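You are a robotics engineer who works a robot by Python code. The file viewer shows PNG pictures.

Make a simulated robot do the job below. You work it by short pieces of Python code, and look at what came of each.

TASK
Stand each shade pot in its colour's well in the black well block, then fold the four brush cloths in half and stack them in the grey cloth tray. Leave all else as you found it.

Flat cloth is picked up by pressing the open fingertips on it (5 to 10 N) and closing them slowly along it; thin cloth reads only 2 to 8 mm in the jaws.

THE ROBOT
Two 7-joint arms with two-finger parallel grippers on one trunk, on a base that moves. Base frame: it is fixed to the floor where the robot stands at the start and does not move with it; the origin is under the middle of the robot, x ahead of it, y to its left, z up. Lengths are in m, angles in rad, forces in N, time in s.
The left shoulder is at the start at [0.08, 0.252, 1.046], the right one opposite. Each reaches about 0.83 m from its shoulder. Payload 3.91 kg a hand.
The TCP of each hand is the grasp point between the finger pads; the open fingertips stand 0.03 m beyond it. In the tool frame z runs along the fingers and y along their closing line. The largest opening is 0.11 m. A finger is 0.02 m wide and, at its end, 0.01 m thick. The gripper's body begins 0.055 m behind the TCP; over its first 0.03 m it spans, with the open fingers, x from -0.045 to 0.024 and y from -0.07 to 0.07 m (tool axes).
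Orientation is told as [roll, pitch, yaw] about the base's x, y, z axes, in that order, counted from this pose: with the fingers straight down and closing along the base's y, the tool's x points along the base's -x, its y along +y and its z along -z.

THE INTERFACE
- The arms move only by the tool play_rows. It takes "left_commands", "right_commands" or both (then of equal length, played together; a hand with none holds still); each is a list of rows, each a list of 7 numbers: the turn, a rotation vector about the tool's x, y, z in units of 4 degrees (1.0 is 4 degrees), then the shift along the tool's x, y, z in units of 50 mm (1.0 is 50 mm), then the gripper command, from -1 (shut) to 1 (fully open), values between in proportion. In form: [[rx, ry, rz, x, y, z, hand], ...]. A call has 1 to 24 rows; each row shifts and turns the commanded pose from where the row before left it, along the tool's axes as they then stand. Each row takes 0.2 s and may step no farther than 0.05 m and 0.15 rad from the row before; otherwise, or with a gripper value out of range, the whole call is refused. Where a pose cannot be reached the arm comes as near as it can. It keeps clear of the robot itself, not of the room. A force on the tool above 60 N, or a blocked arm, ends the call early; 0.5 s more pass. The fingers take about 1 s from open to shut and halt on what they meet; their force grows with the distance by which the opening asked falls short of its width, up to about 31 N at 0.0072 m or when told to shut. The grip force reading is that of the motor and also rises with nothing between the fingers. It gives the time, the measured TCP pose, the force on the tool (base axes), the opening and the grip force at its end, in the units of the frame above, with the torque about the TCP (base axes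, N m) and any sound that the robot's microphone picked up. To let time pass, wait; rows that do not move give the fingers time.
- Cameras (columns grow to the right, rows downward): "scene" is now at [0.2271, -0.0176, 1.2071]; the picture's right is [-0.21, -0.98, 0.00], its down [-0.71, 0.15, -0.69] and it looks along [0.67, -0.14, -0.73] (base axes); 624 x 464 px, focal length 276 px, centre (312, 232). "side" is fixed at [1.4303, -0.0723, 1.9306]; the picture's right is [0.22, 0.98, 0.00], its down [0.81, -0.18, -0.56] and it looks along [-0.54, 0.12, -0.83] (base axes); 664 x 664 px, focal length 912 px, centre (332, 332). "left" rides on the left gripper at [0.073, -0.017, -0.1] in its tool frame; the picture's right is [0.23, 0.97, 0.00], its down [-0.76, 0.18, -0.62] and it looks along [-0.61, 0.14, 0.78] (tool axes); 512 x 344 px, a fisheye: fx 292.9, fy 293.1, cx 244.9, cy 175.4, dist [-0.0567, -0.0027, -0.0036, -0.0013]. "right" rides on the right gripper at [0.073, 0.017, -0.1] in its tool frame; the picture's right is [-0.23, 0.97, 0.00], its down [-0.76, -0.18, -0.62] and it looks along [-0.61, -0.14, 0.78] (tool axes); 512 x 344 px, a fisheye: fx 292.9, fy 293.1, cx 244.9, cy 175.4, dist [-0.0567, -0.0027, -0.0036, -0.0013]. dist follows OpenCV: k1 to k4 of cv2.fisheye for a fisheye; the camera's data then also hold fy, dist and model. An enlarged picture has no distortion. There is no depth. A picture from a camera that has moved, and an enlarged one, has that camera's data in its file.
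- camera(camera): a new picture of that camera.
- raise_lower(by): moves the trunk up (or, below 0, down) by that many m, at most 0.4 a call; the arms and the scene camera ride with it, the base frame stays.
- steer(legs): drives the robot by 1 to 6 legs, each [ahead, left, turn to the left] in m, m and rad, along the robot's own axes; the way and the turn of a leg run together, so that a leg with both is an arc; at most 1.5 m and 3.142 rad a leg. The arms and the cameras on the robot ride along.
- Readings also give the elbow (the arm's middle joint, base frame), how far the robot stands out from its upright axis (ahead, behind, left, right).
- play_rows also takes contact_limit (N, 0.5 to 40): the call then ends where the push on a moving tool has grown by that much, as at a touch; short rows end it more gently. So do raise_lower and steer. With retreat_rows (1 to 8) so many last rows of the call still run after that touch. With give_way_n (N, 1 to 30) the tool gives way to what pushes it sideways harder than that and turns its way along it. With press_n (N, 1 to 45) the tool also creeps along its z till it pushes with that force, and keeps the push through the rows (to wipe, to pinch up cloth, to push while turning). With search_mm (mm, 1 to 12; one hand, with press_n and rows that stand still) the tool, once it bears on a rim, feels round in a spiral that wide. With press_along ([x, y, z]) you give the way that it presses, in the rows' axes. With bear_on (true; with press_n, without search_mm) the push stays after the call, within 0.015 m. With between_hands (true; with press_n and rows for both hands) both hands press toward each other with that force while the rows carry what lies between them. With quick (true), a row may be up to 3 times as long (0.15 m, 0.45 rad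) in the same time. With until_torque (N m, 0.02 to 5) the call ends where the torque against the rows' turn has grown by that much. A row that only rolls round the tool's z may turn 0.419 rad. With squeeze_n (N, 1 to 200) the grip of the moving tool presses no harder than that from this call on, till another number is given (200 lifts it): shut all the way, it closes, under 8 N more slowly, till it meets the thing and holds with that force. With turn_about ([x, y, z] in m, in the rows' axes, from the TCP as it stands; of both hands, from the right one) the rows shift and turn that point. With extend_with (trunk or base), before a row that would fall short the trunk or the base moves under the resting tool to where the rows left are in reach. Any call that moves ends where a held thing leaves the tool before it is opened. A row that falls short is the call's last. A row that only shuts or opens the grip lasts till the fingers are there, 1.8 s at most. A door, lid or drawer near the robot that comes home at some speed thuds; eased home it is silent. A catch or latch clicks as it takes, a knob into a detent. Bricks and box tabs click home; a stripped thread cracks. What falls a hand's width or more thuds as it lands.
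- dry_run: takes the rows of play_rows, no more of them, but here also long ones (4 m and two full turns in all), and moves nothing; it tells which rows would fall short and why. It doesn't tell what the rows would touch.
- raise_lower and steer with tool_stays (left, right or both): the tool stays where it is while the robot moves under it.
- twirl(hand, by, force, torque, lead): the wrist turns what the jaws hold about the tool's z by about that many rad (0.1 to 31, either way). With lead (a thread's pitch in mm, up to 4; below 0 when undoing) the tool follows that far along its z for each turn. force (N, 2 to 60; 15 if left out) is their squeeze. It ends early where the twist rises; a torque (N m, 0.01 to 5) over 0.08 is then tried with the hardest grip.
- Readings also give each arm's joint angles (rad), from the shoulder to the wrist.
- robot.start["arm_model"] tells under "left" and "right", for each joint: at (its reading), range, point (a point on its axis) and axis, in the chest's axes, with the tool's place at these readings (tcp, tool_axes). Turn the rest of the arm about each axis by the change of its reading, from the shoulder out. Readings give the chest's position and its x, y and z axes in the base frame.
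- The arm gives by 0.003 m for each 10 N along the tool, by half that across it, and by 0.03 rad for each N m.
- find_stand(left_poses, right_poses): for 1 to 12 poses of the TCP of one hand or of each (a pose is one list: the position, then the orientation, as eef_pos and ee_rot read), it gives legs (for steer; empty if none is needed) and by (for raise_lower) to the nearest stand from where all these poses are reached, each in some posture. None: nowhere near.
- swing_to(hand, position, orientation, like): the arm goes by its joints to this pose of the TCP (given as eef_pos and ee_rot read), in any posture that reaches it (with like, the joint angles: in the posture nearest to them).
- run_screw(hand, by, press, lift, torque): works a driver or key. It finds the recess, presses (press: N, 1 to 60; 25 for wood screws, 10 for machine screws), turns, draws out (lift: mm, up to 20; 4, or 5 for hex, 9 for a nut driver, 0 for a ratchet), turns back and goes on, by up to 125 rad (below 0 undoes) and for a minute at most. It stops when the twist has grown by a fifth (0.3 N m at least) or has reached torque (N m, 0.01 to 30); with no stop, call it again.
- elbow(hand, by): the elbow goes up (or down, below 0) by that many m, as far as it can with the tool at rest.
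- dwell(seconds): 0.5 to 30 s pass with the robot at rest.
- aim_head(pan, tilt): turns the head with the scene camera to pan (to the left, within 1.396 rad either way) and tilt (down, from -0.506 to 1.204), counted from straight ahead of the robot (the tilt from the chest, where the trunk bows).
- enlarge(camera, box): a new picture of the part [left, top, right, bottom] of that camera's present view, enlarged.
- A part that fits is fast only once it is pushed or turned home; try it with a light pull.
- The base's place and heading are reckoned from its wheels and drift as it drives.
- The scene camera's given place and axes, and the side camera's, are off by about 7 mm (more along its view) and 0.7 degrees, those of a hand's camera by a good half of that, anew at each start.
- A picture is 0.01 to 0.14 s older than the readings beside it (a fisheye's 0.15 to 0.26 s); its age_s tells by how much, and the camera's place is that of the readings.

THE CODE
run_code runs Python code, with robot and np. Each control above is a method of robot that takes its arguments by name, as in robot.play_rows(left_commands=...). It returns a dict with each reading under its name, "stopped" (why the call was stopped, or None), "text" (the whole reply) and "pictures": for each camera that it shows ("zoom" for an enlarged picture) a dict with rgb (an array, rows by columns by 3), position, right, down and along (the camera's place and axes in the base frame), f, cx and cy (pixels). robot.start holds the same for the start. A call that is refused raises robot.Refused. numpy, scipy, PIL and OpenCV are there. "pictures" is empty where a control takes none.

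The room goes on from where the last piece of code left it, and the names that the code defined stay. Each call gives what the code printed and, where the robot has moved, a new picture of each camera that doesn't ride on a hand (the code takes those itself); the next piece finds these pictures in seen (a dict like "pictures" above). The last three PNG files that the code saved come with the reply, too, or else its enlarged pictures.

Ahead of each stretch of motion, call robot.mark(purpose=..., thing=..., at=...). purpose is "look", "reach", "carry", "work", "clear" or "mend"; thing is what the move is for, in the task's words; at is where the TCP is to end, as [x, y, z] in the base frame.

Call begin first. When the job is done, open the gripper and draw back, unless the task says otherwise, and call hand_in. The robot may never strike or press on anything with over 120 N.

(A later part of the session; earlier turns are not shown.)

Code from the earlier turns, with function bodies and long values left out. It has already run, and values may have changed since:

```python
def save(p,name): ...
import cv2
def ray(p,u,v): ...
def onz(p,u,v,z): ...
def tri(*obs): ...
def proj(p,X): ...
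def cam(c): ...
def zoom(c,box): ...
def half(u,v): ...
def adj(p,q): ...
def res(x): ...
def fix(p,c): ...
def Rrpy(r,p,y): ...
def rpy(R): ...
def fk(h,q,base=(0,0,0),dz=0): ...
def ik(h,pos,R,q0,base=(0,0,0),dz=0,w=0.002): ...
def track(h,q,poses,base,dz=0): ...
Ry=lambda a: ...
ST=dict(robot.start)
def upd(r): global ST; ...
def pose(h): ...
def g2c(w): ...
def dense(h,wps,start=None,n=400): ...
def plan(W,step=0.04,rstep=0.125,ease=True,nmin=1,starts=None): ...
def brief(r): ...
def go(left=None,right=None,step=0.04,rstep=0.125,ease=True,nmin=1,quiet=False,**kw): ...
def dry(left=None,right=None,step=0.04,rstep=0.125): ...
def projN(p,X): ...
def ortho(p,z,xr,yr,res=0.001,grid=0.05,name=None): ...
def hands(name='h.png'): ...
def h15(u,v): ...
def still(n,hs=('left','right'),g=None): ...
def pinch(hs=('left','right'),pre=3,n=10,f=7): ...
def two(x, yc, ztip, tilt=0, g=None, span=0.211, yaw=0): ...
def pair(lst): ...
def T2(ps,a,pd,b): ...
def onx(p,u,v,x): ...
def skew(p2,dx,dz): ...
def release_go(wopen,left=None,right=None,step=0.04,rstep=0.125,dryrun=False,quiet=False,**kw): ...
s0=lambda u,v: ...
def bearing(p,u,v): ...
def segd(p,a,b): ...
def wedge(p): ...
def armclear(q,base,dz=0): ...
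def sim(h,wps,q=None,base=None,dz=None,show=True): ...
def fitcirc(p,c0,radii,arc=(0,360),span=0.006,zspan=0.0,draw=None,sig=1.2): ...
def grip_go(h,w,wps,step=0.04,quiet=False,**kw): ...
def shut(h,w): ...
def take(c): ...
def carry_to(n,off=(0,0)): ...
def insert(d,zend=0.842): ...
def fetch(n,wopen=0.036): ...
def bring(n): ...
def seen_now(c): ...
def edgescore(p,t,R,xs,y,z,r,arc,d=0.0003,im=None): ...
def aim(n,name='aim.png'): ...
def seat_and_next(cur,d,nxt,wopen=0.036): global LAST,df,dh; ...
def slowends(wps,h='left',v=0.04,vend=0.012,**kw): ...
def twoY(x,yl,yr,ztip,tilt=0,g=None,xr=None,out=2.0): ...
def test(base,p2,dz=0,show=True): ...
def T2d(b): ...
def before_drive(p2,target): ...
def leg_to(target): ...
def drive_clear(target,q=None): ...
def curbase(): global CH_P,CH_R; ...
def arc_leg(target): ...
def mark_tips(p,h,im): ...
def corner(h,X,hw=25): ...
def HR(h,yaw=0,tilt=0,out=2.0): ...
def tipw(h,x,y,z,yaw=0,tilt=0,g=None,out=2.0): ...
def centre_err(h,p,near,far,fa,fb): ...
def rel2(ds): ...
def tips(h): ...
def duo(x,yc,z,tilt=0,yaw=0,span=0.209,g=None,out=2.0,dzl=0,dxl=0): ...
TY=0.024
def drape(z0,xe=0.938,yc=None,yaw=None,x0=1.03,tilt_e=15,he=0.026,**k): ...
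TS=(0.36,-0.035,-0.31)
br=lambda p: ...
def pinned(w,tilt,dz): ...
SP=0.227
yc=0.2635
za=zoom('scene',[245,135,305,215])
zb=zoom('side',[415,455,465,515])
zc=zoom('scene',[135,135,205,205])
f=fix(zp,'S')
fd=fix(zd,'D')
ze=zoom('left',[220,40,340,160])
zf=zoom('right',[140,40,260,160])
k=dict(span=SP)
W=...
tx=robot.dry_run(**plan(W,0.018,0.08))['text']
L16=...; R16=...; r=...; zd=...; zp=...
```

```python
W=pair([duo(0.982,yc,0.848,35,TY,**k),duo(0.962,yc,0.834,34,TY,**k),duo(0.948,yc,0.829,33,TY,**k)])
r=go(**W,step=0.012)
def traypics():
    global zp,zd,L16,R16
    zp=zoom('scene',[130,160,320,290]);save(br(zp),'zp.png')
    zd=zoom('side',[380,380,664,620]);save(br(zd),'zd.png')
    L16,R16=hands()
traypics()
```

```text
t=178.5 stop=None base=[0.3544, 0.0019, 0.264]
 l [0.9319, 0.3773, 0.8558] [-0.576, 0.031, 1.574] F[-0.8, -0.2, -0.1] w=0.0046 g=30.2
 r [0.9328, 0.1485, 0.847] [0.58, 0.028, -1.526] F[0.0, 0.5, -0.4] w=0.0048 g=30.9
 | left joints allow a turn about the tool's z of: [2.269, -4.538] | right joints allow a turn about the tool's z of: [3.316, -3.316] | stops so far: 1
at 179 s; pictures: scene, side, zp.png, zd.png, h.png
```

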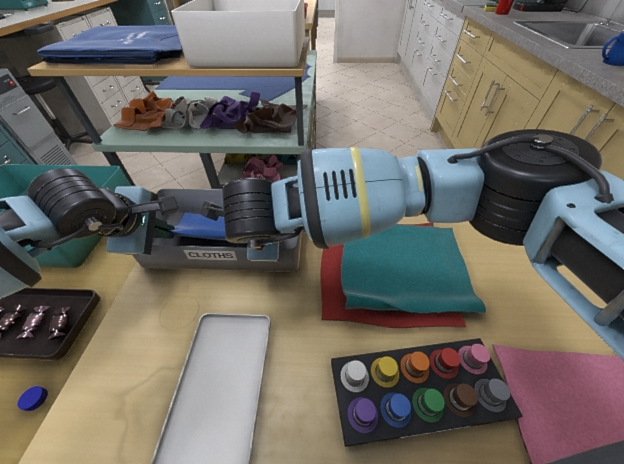

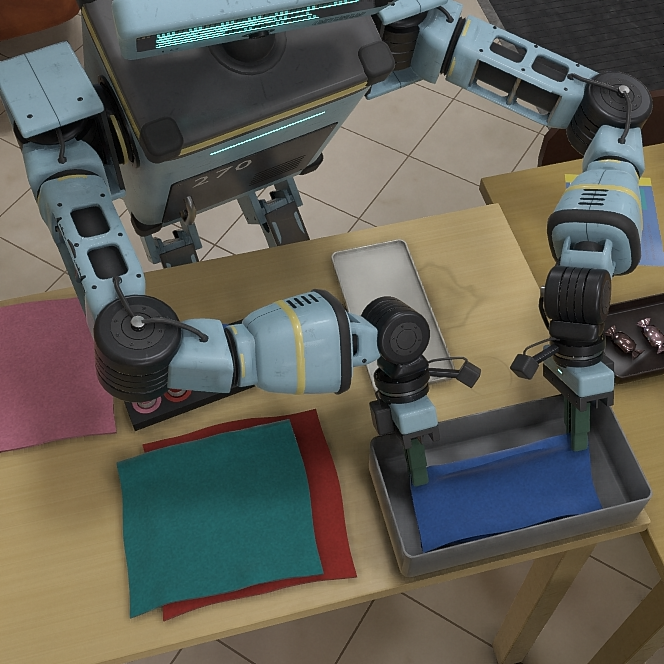

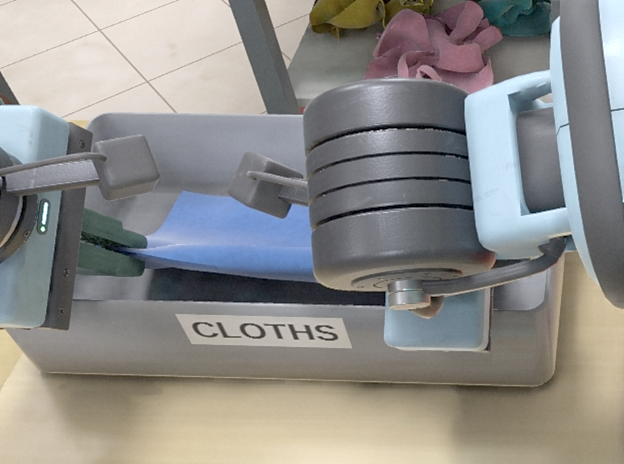

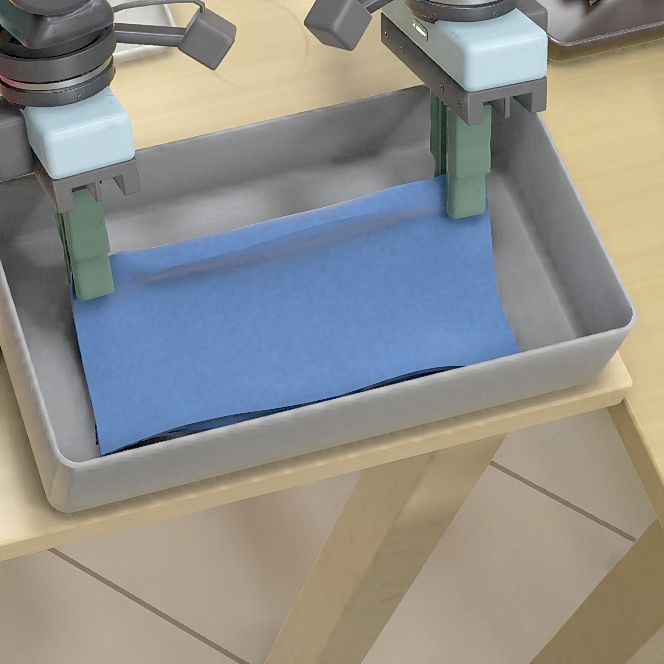

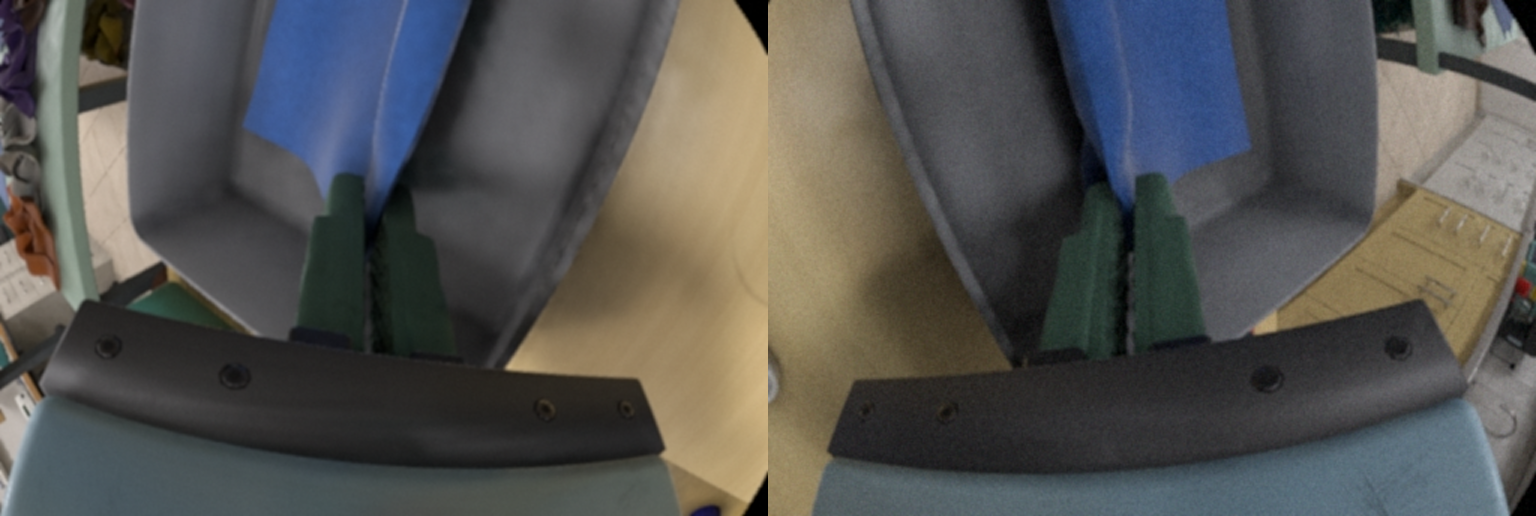

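```python
za=zoom('side',[395,480,470,555]);zb=zoom('side',[500,470,610,540]);save(np.hstack([br(za),br(zb)]),'zz.png')
ze=zoom('left',[130,0,330,150]);zf=zoom('right',[170,0,370,150]);save(np.hstack([br(ze),br(zf)]),'zr.png')
```

```text
at 179 s; pictures: zz.png, zr.png
```

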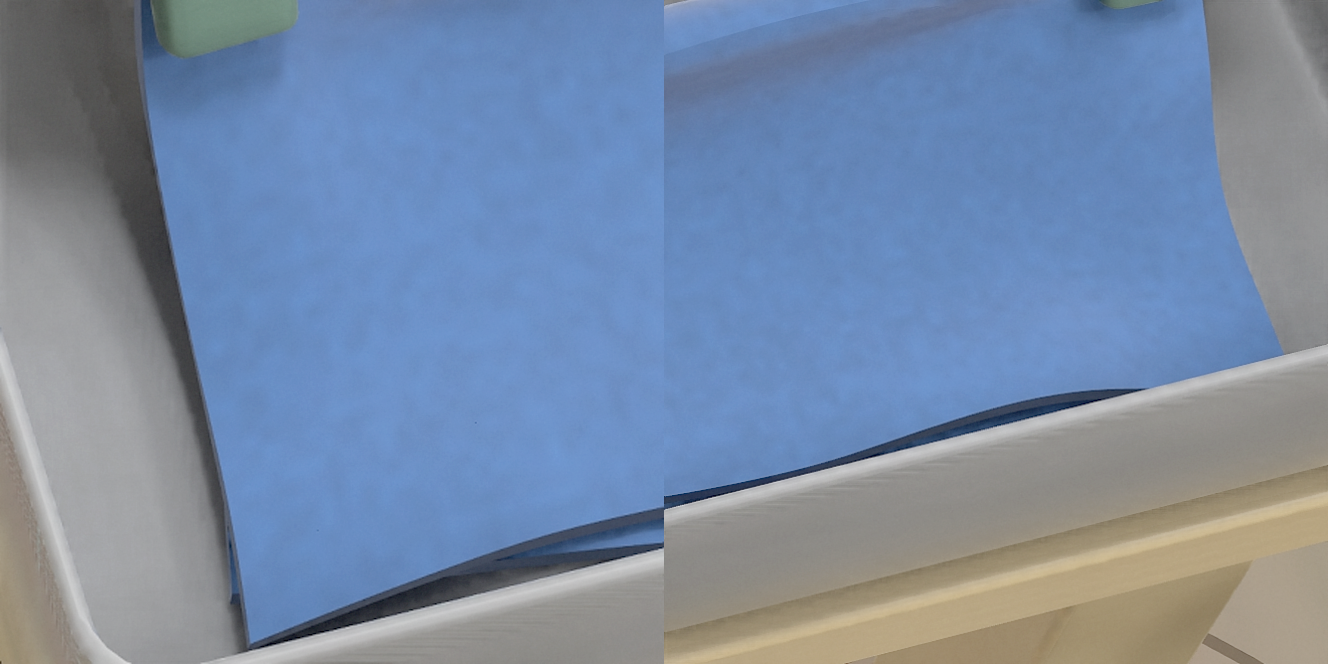

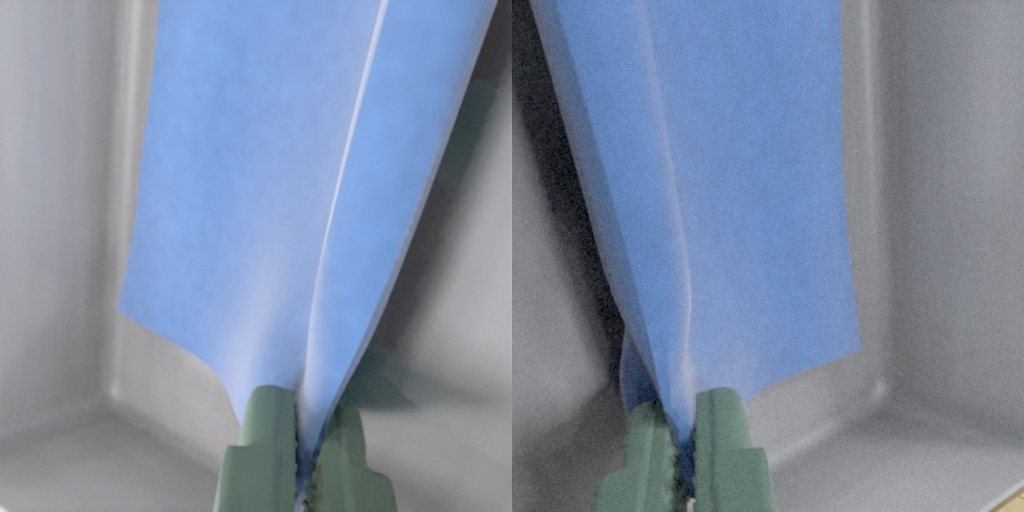

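```python
pre=before_drive(duo(0.908,-0.121,0.89,0,0,span=0.215,g=0.05),TS)
W=pair([duo(0.933,yc,0.856,31,TY,**k),duo(0.922,yc-0.005,0.89,20,0.12,g=0.025,span=0.222),pre])
if release_go(0.018,**W,dryrun=True,step=0.025,rstep=0.1):
    robot.mark(purpose='clear',thing='blue brush cloth',at=list(pre[0][0]))
    r=release_go(0.018,**W,step=0.025,rstep=0.1)
    traypics()
```

```text
12 every row is in reach
t=181.6 stop=None base=[0.3544, 0.0019, 0.264]
 l [0.8059, 0.3201, 0.9217] [0.005, 0.028, 2.15] F[-0.3, 0.2, 0.3] w=0.0488 g=0.0
 r [0.9184, 0.1349, 0.9122] [-0.002, 0.038, -1.0] F[0.5, 0.1, 0.1] w=0.0488 g=0.1
 | left joints allow a turn about the tool's z of: [2.793, -3.142] | right joints allow a turn about the tool's z of: [3.84, -2.094] | stops so far: 1
at 182 s; pictures: scene, side, zp.png, zd.png, h.png
```

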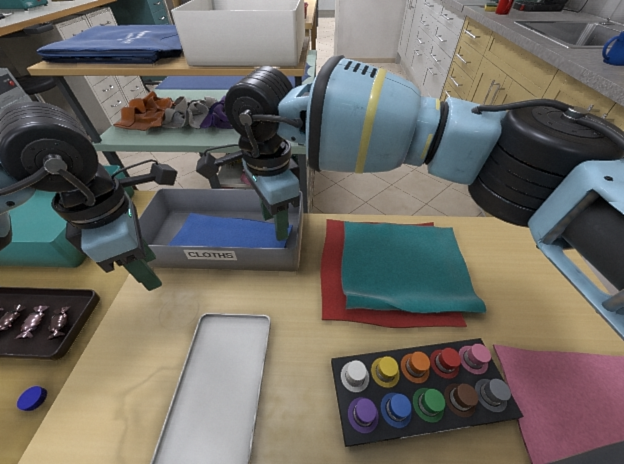

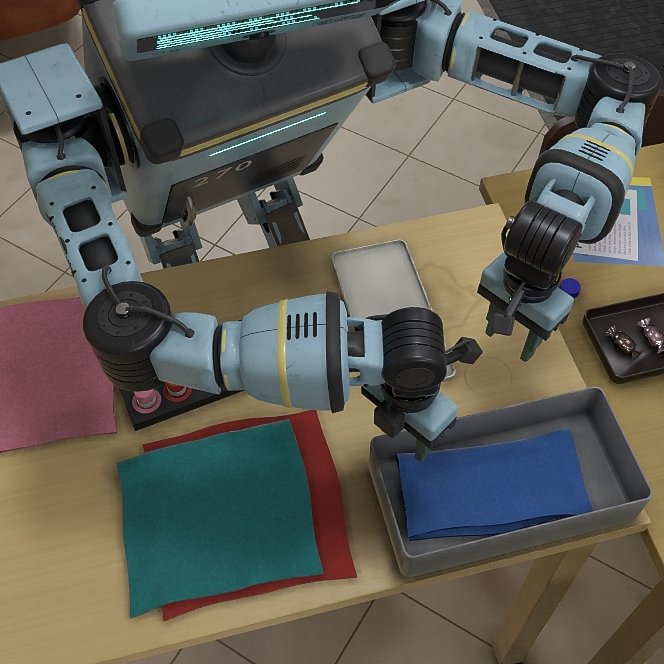

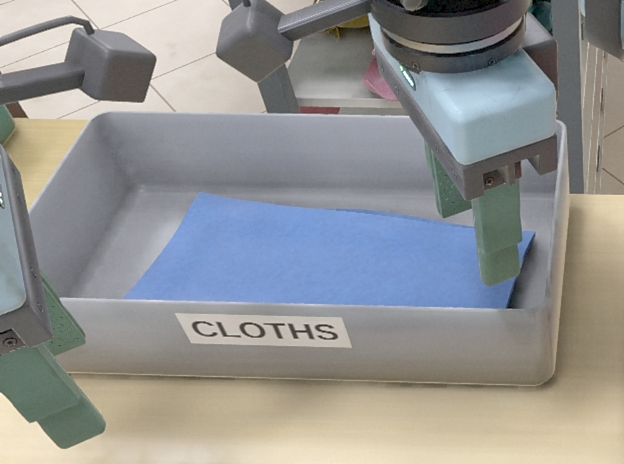

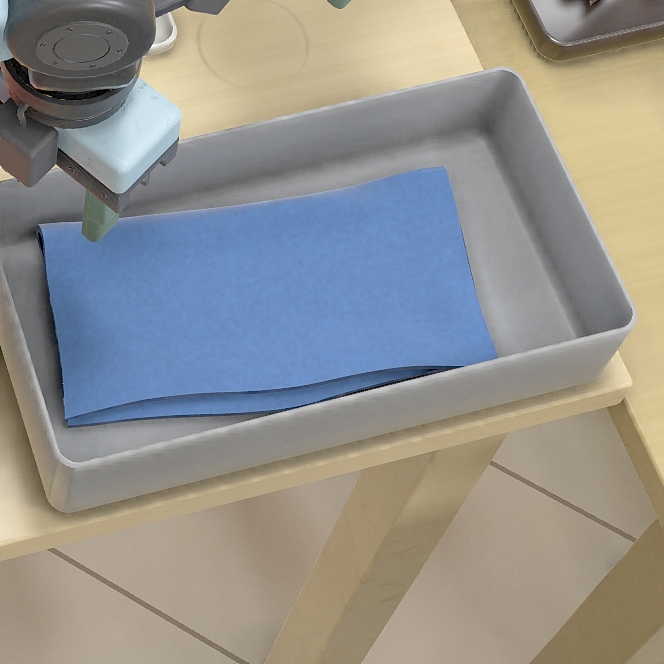

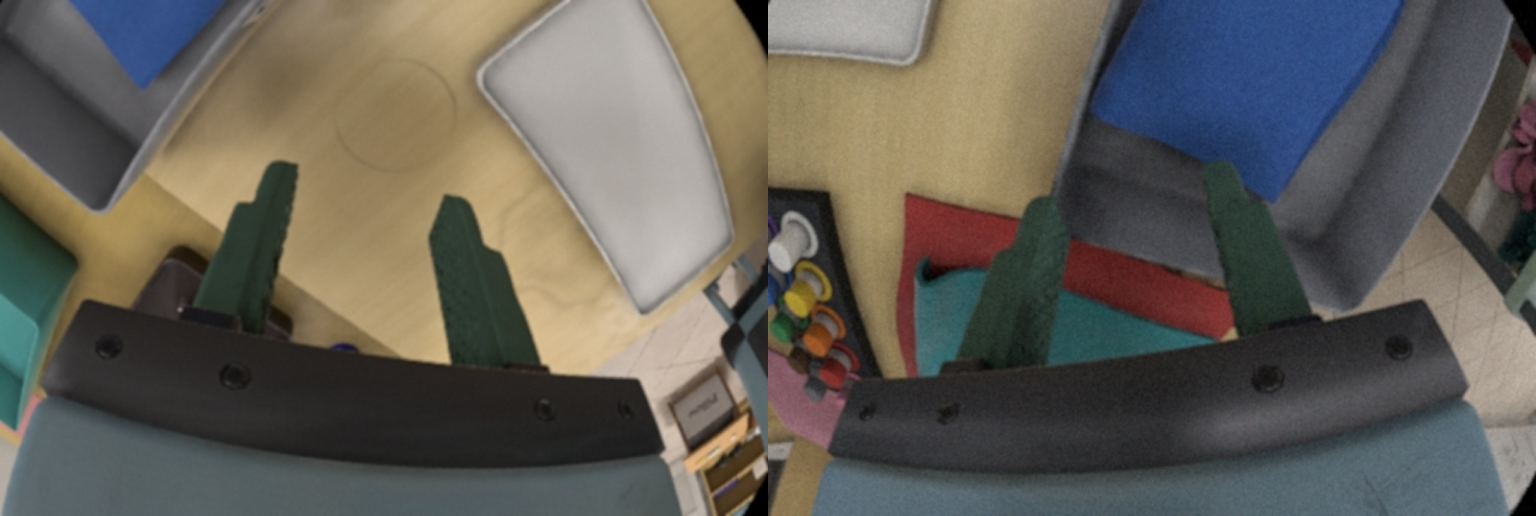

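```python
print(drive_clear(TS),arc_leg(TS))
robot.mark(purpose='reach',thing='teal brush cloth',at=[0.908,-0.228,0.815])
r=upd(robot.steer(legs=[arc_leg(TS)]));brief(r)
L17,R17=hands()
zp=zoom('scene',[100,200,340,410]);save(zp,'zp.png')
```

```text
[np.float64(0.348), np.float64(0.328), np.float64(0.304), np.float64(0.273), np.float64(0.236), np.float64(0.194)] [0.006536509489675484, -0.037271011261141296, -0.5740000000000001]
t=183.8 stop=None base=[0.3654, -0.0349, -0.292]
 l [0.9138, -0.0001, 0.9216] [0.005, 0.028, 1.595] F[-0.3, 0.1, 0.3] w=0.0488 g=0.0
 r [0.9124, -0.2172, 0.9123] [0.0, 0.038, -1.555] F[0.0, 0.1, -0.1] w=0.0488 g=0.0
 | stops so far: 1
at 184 s; pictures: scene, side, h.png, zp.png
```

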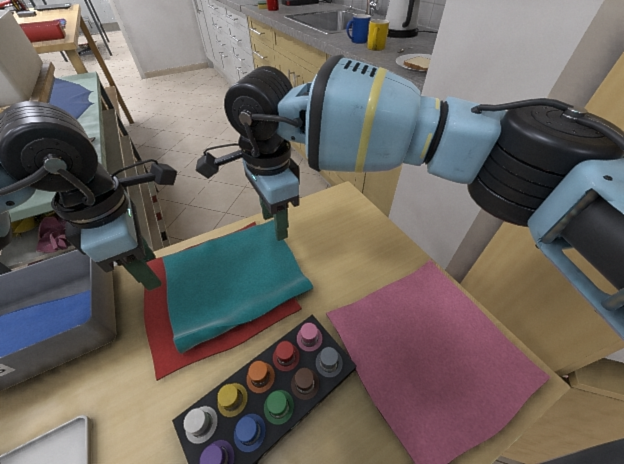

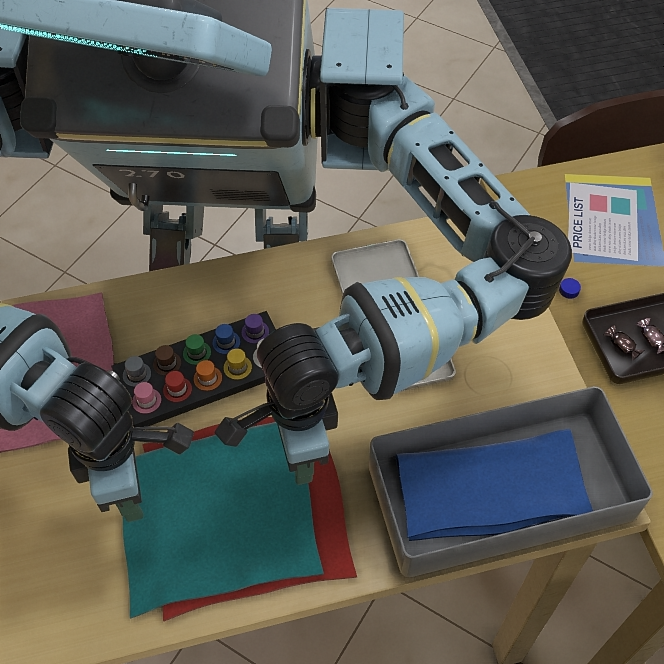

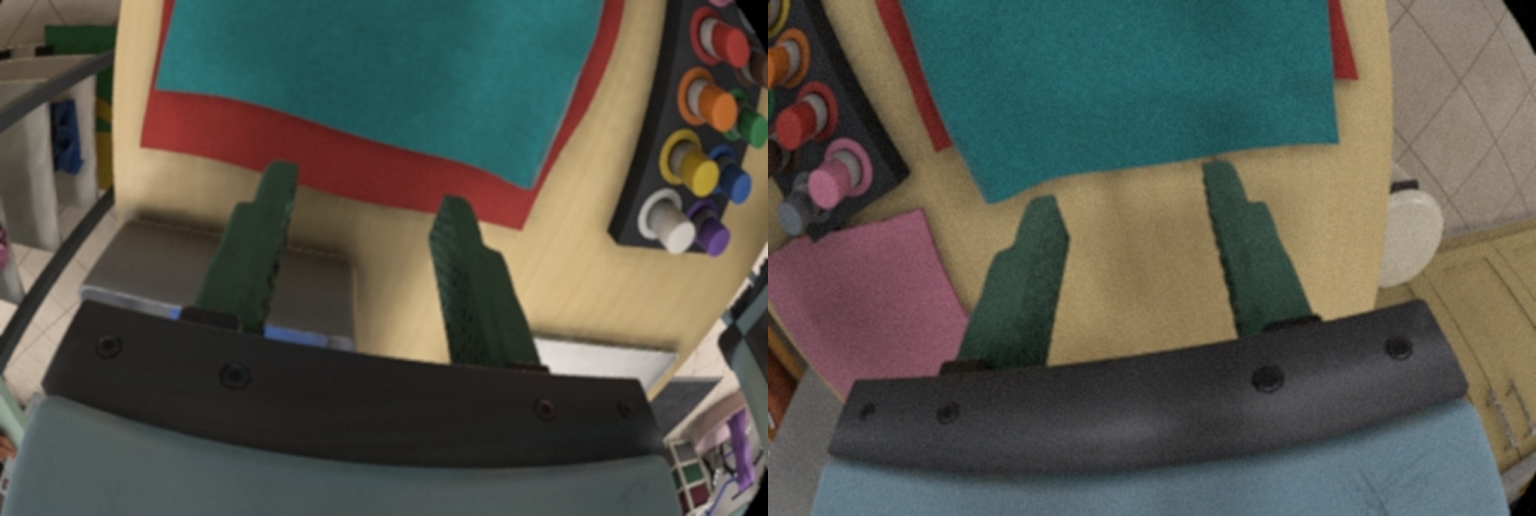

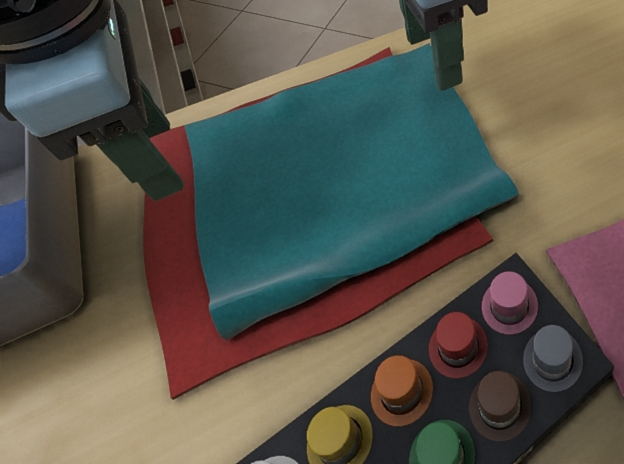

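```python
ZS={'left':0.7935,'right':0.7855}
cf=onz(R17,*h15(1338,143),ZS['right']);print('far corner',cf,'edge',[onz(R17,*h15(*a),ZS['right']) for a in[(1230,155),(1130,169),(1060,177),(990,203)]])
print('red',onz(R17,*h15(1358,78),ZS['right']),onz(R17,*h15(936,152),ZS['right']),tips('right'))
print('L: teal far',onz(L17,*h15(156,89),0.797),[onz(L17,*h15(*a),0.797) for a in[(300,120),(400,150),(530,190)]],'red',onz(L17,*h15(141,146),0.7935),onz(L17,*h15(522,229),0.7935))
```

```text
far corner [ 1.0285 -0.2497  0.7855] edge [array([ 0.9599, -0.2481,  0.7855]), array([ 0.9018, -0.2459,  0.7855]), array([ 0.8607, -0.2417,  0.7855]), array([ 0.8116, -0.2477,  0.7855])]
red [ 1.0441 -0.2092  0.7855] [ 0.7895 -0.2047  0.7855] [ 0.9124 -0.2161  0.8823]
L: teal far [1.0368 0.0028 0.797 ] [array([0.9504, 0.0081, 0.797 ]), array([0.8933, 0.0126, 0.797 ]), array([0.8093, 0.0146, 0.797 ])] red [1.0467 0.0419 0.7935] [0.8001 0.0438 0.7935]
at 184 s; pictures: none, as the robot has not moved
```

```python
r=go(right=[tipw('right',0.9025,-0.232,0.83,-0.02),tipw('right',0.9025,-0.232,0.795,-0.02,g=0.05)],step=0.03)
L18,R18=hands()
```

```text
t=185.2 stop=None base=[0.3654, -0.0349, -0.292]
 l [0.9137, 0.0, 0.9217] [0.005, 0.028, 1.595] F[-0.1, 0.3, 0.2] w=0.0488 g=0.0
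 r [0.9016, -0.2329, 0.8255] [0.0, 0.035, -1.588] F[0.0, 0.2, -0.2] w=0.0488 g=0.1
 | right joints allow a turn about the tool's z of: [3.84, -2.094] | stops so far: 1
at 185 s; pictures: scene, side, h.png
```

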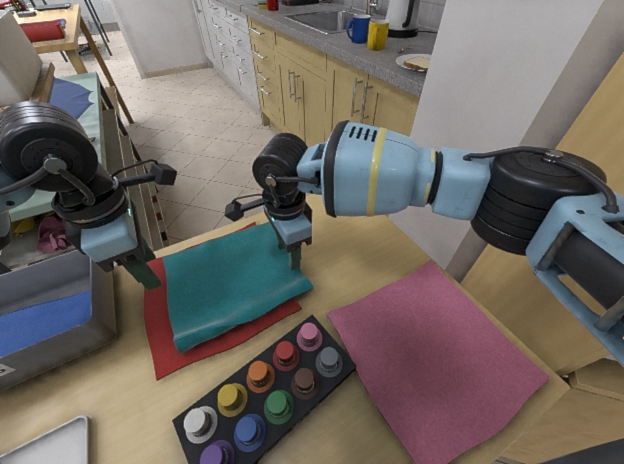

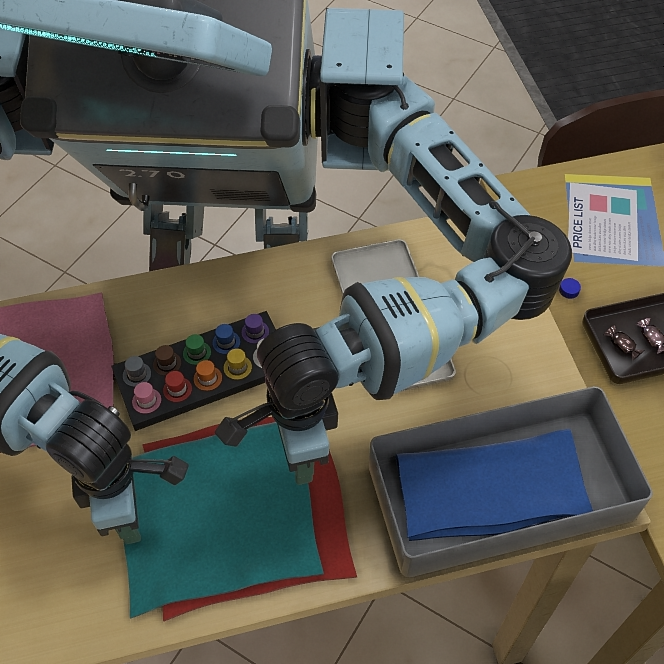

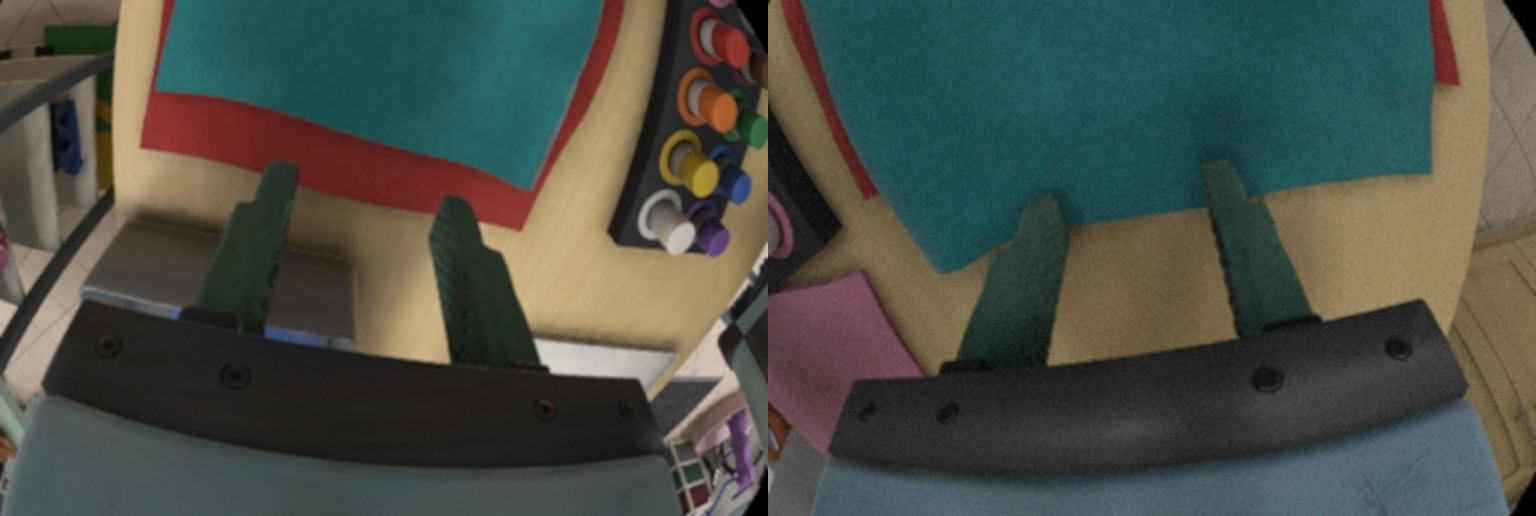

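```python
cf=onz(R18,*h15(1432,175),ZS['right']);zt=tips('right')[2]
fi=[onz(R18,*h15(*a),zt) for a in[(1055,197),(1201,165)]];fm=np.mean(fi,0)
print(cf,fi,'edge',onz(R18,*h15(1140,217),ZS['right']),'red',onz(R18,*h15(1460,86),ZS['right']))
dx=cf[0]-0.125-fm[0];print('dx',dx)
if abs(dx)<0.006:
    tr,Rr=pose('right')
    robot.mark(purpose='work',thing='teal brush cloth',at=[tr[0]+dx,tr[1]+0.002,0.815])
    r=go(right=[(np.r_[tr[0]+dx,tr[1]+0.002,0.8185],Rr)],nmin=2,contact_limit=6,quiet=True)
    r=pinch(hs=('right',),pre=4)
    L18,R18=hands()
    zd=zoom('side',[80,400,380,640]);save(zd,'zd.png')
```

```text
[ 1.0287 -0.2497  0.7855] [array([ 0.875 , -0.2233,  0.7955]), array([ 0.9264, -0.2236,  0.7955])] edge [ 0.9004 -0.2443  0.7855] red [ 1.0442 -0.2093  0.7855]
dx 0.0029676345177476193
t=191.3 stop=None base=[0.3654, -0.0349, -0.292]
 l [0.9134, 0.0005, 0.922] [0.003, 0.028, 1.593] F[-0.3, 0.4, -0.1] w=0.0488 g=0.0
 r [0.9052, -0.2303, 0.8144] [-0.002, 0.033, -1.59] F[-1.7, -0.4, 7.3] w=0.0044 g=30.8
 | right joints allow a turn about the tool's z of: [3.84, -2.094] | stops so far: 1
at 191 s; pictures: scene, side, h.png, zd.png
```

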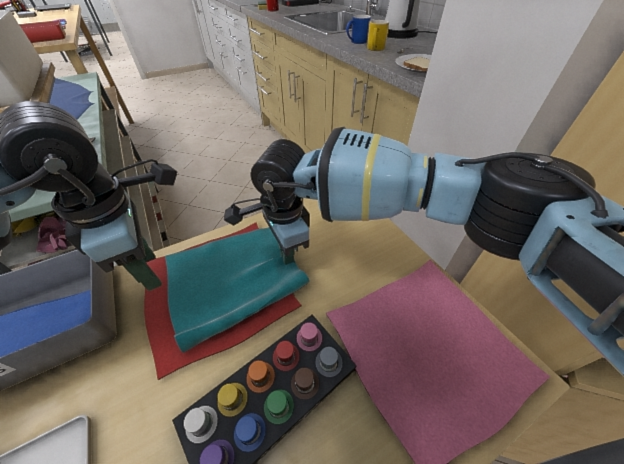

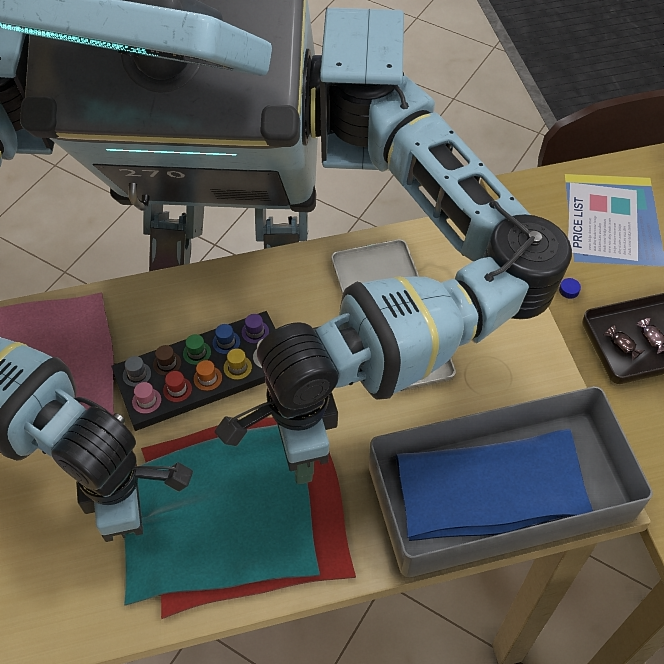

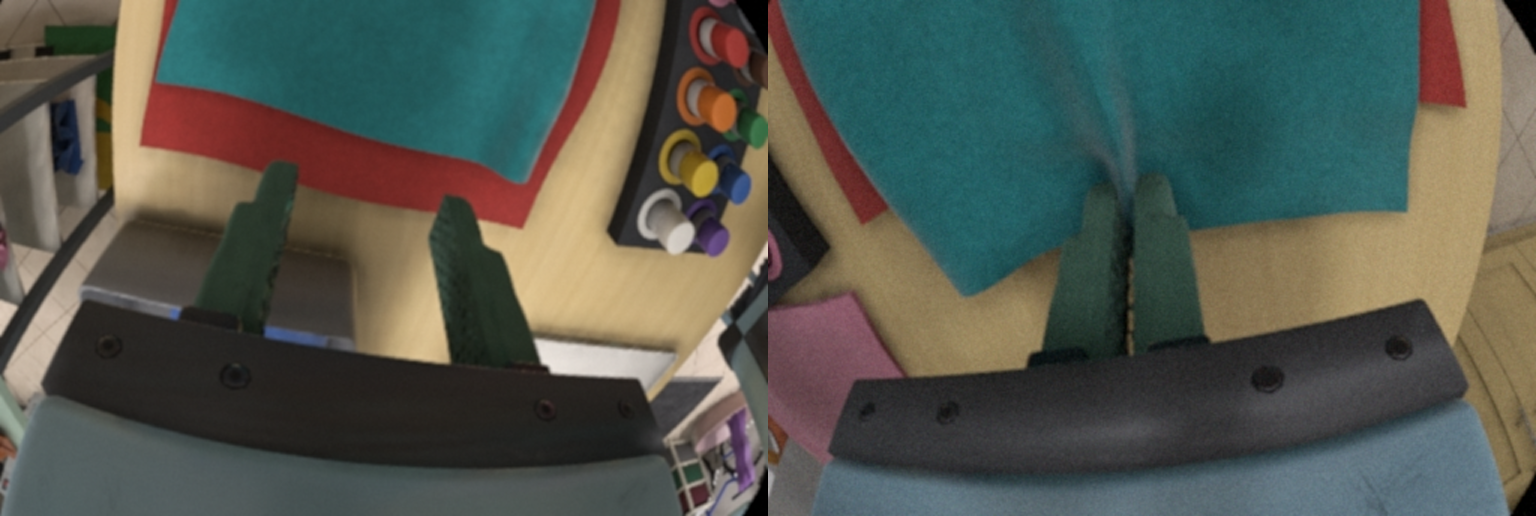

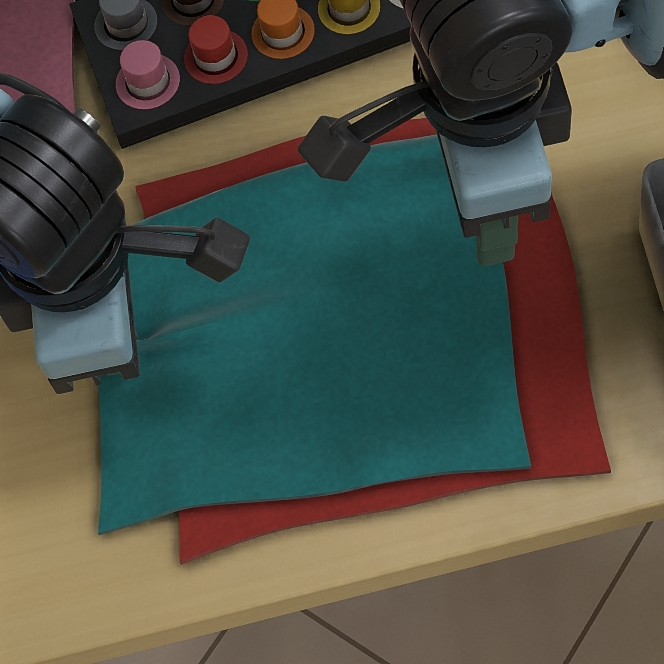

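```python
tr,Rr=pose('right')
Wr=[(tr+[0.002,-0.02,0.012],Rr),(tr+[0.016,-0.215,0.012],Rr)]
sim('right',Wr)
robot.mark(purpose='work',thing='red brush cloth',at=[0.918,0.028,0.824])
r=go(left=[tipw('left',0.918,0.027,0.82,0),tipw('left',0.918,0.028,0.791,0)],step=0.03,quiet=True)
r=upd(robot.play_rows(**still(3,('left',)),press_n=3,bear_on=True));brief(r)
robot.mark(purpose='carry',thing='teal brush cloth',at=list(Wr[-1][0]))
r=go(right=Wr,step=0.022);print(ST['right_elbow'],armclear(np.array(ST['right_joint angles']),*curbase()))
zp=zoom('scene',[200,160,420,340]);save(zp,'zp.png')
zd=zoom('side',[0,400,264,664]);save(zd,'zd.png')
```

```text
right [ 0.907 -0.25   0.826] err 0.0000 [ 1.97  0.24 -1.57  1.27 -1.66  1.48 -0.81] elbow [ 0.661 -0.441  1.042] clear min 0.186 end 0.186
right [ 0.921 -0.445  0.826] err 0.0000 [ 1.97  0.48 -1.55  1.05 -1.62  1.47 -1.27] elbow [ 0.62  -0.508  1.048] clear min 0.122 end 0.122
t=193.5 stop=None base=[0.3654, -0.0349, -0.292]
 l [0.9176, 0.0288, 0.8243] [-0.003, 0.033, 1.573] F[-0.2, 0.4, 0.3] w=0.0488 g=0.1
 r [0.9053, -0.2303, 0.8144] [-0.002, 0.033, -1.59] F[-1.5, -0.2, 7.3] w=0.0044 g=31.1
 | left joints allow a turn about the tool's z of: [2.618, -3.316] | stops so far: 1
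t=196.3 stop=None base=[0.3654, -0.0349, -0.292]
 l [0.9184, 0.0284, 0.8227] [-0.003, 0.033, 1.573] F[-0.1, 0.6, 3.5] w=0.0488 g=0.0
 r [0.9207, -0.4457, 0.8227] [-0.002, 0.033, -1.59] F[-0.1, 0.2, -0.2] w=0.0044 g=31.2
 | right joints allow a turn about the tool's z of: [4.189, -1.745] | stops so far: 1
[0.6191, -0.5088, 1.044] 0.12179628826496297
at 196 s; pictures: scene, side, zp.png, zd.png
```

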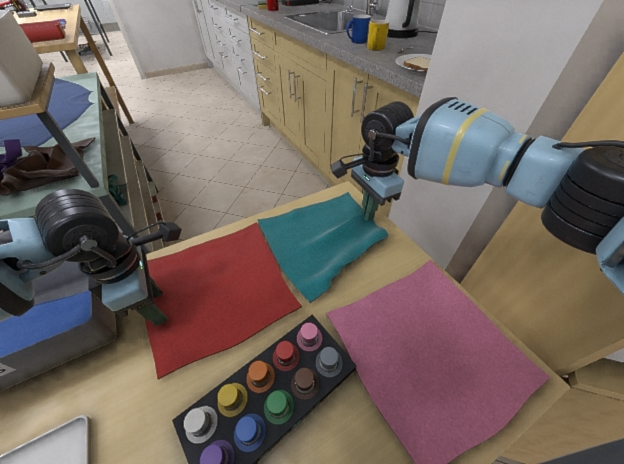

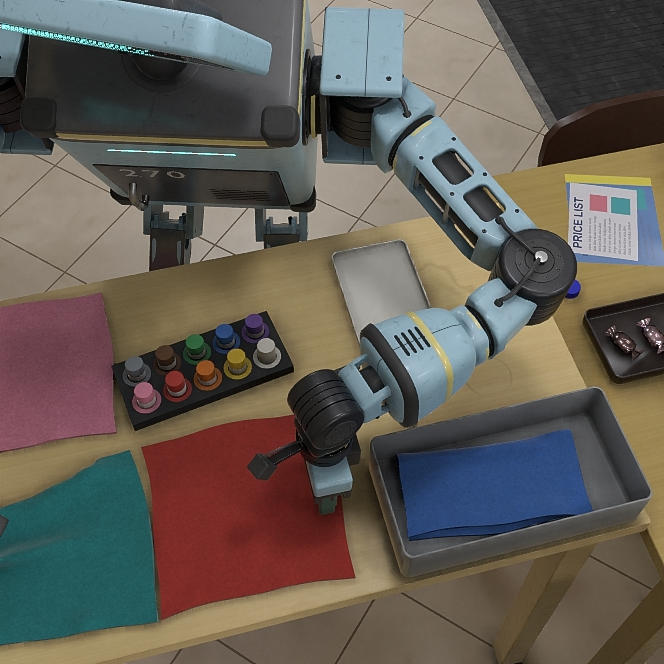

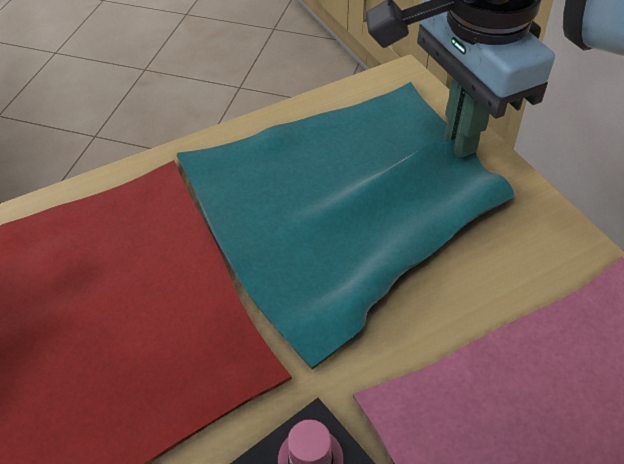

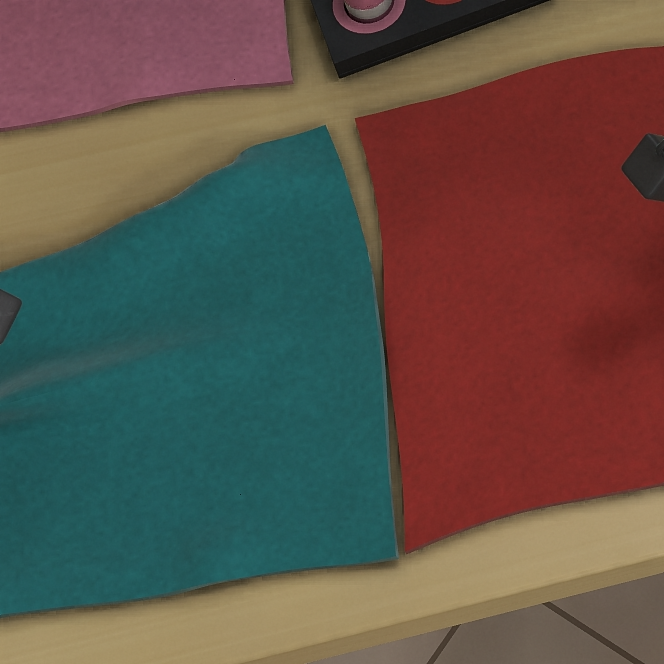

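```python
fd=fix(zd,'D');f=fix(zp,'S')
a,b=onz(fd,325,126,0.793),onz(fd,398,557,0.793);print('side',a,b,(a+b)/2,np.linalg.norm(a-b),onz(fd,379,335,0.793))
a,b=onz(f,313,366,0.792),onz(f,178,153,0.792);print('scene',a,b,(a+b)/2,np.linalg.norm(a-b),onz(f,226,255,0.792),tips('right'))
xm=(a+b)[0]/2+0.005
Wl=[tipw('left',0.919,0.02,0.815,0),tipw('left',0.922,-0.12,0.835,0),tipw('left',xm,-0.222,0.815,0),tipw('left',xm,-0.227,0.798,0,g=0.05)]
dry(left=Wl,step=0.035)
robot.mark(purpose='reach',thing='teal brush cloth',at=[xm,-0.227,0.823])
r=go(left=Wl,step=0.035)
L19,R19=hands()
```

```text
side [ 0.7992 -0.2189  0.793 ] [ 1.0451 -0.2071  0.793 ] [ 0.9221 -0.213   0.793 ] 0.24618576776474052 [ 0.9275 -0.2033  0.793 ]
scene [ 0.7979 -0.2235  0.792 ] [ 1.049 -0.216  0.792] [ 0.9234 -0.2198  0.792 ] 0.25117520339630545 [ 0.9191 -0.2082  0.792 ] [ 0.9207 -0.4447  0.7927]
10 rows: every row is in reach
t=198.8 stop=None base=[0.3654, -0.0349, -0.292]
 l [0.9282, -0.2256, 0.8343] [0.002, 0.035, 1.573] F[-0.3, 0.5, 0.2] w=0.0488 g=0.0
 r [0.9209, -0.4456, 0.8229] [-0.002, 0.031, -1.59] F[0.2, 0.4, 0.0] w=0.0044 g=31.0
 | left joints allow a turn about the tool's z of: [2.618, -3.316] | stops so far: 1
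at 199 s; pictures: scene, side, h.png
```

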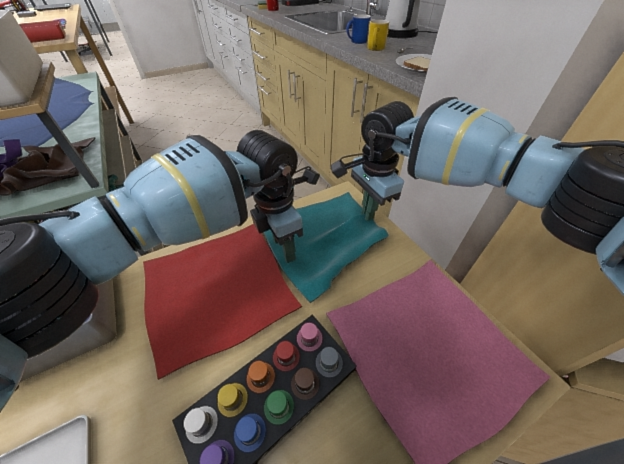

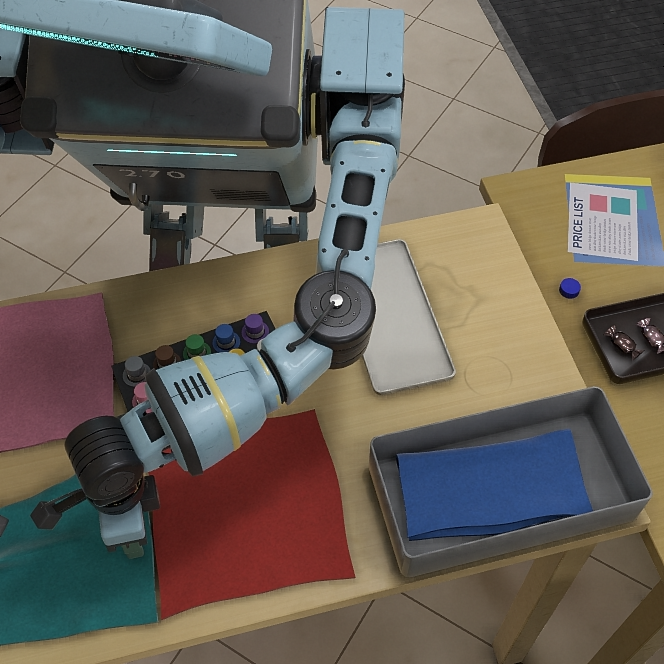

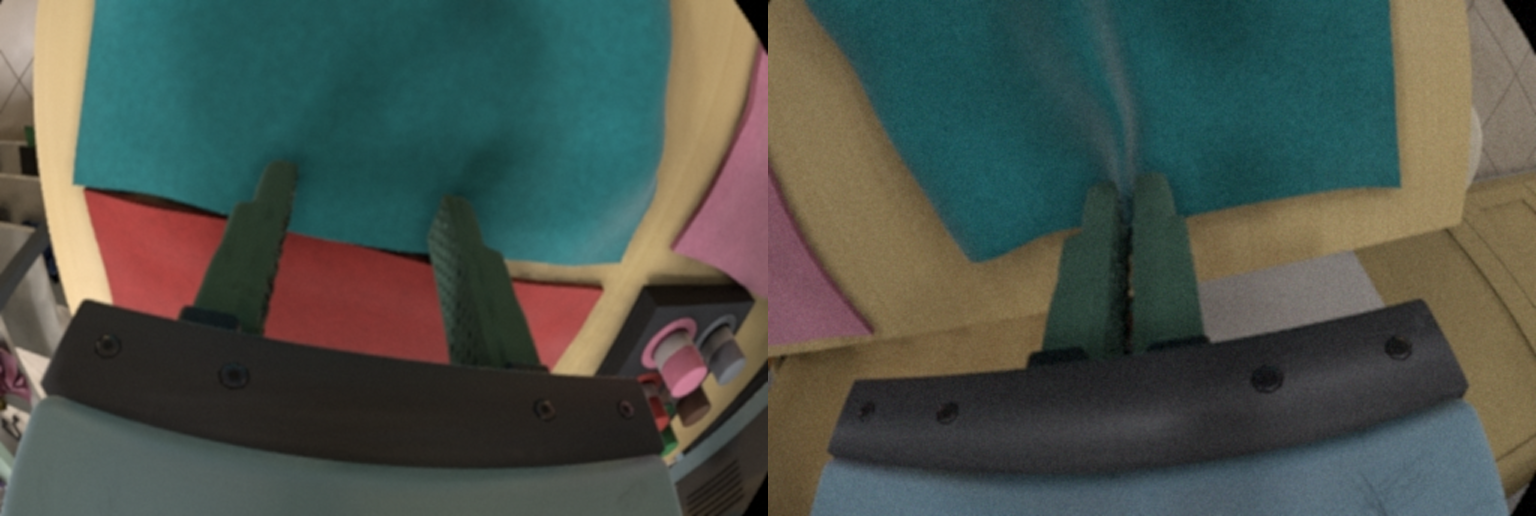

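```python
dx=centre_err('left',L19,(622,263),(74,184),(296,165),(444,196))
print('edges',onz(L19,*h15(360,245),ZS['left']),onz(L19,*h15(360,250),ZS['left']))
if abs(dx)<0.006:
    tl,Rl=pose('left')
    robot.mark(purpose='work',thing='teal brush cloth',at=[tl[0]+dx,tl[1],0.823])
    r=go(left=[(np.r_[tl[0]+dx,tl[1],0.826],Rl)],nmin=2,contact_limit=6,quiet=True)
    r=pinch(hs=('left',),pre=4)
    L19,R19=hands()
    zp=zoom('scene',[200,160,420,340]);save(zp,'zp.png')
```

```text
left corners [array([ 0.8062, -0.2209,  0.7935]), array([ 1.0544, -0.2077,  0.7935])] len 0.2486 fingers [ 0.931  -0.2358  0.8043] gap 0.0507 tcp [ 0.9282 -0.2256  0.8343] mid-fingers x -0.0007
edges [ 0.9275 -0.2024  0.7935] [ 0.927  -0.2001  0.7935]
t=204.8 stop=None base=[0.3654, -0.0349, -0.292]
 l [0.9267, -0.2264, 0.8232] [0.005, 0.038, 1.565] F[-1.0, -0.2, 8.0] w=0.0041 g=31.5
 r [0.9203, -0.4453, 0.8232] [-0.002, 0.031, -1.59] F[-0.1, 0.3, -0.4] w=0.0044 g=31.4
 | left joints allow a turn about the tool's z of: [2.618, -3.316] | stops so far: 1
at 205 s; pictures: scene, side, h.png, zp.png
```

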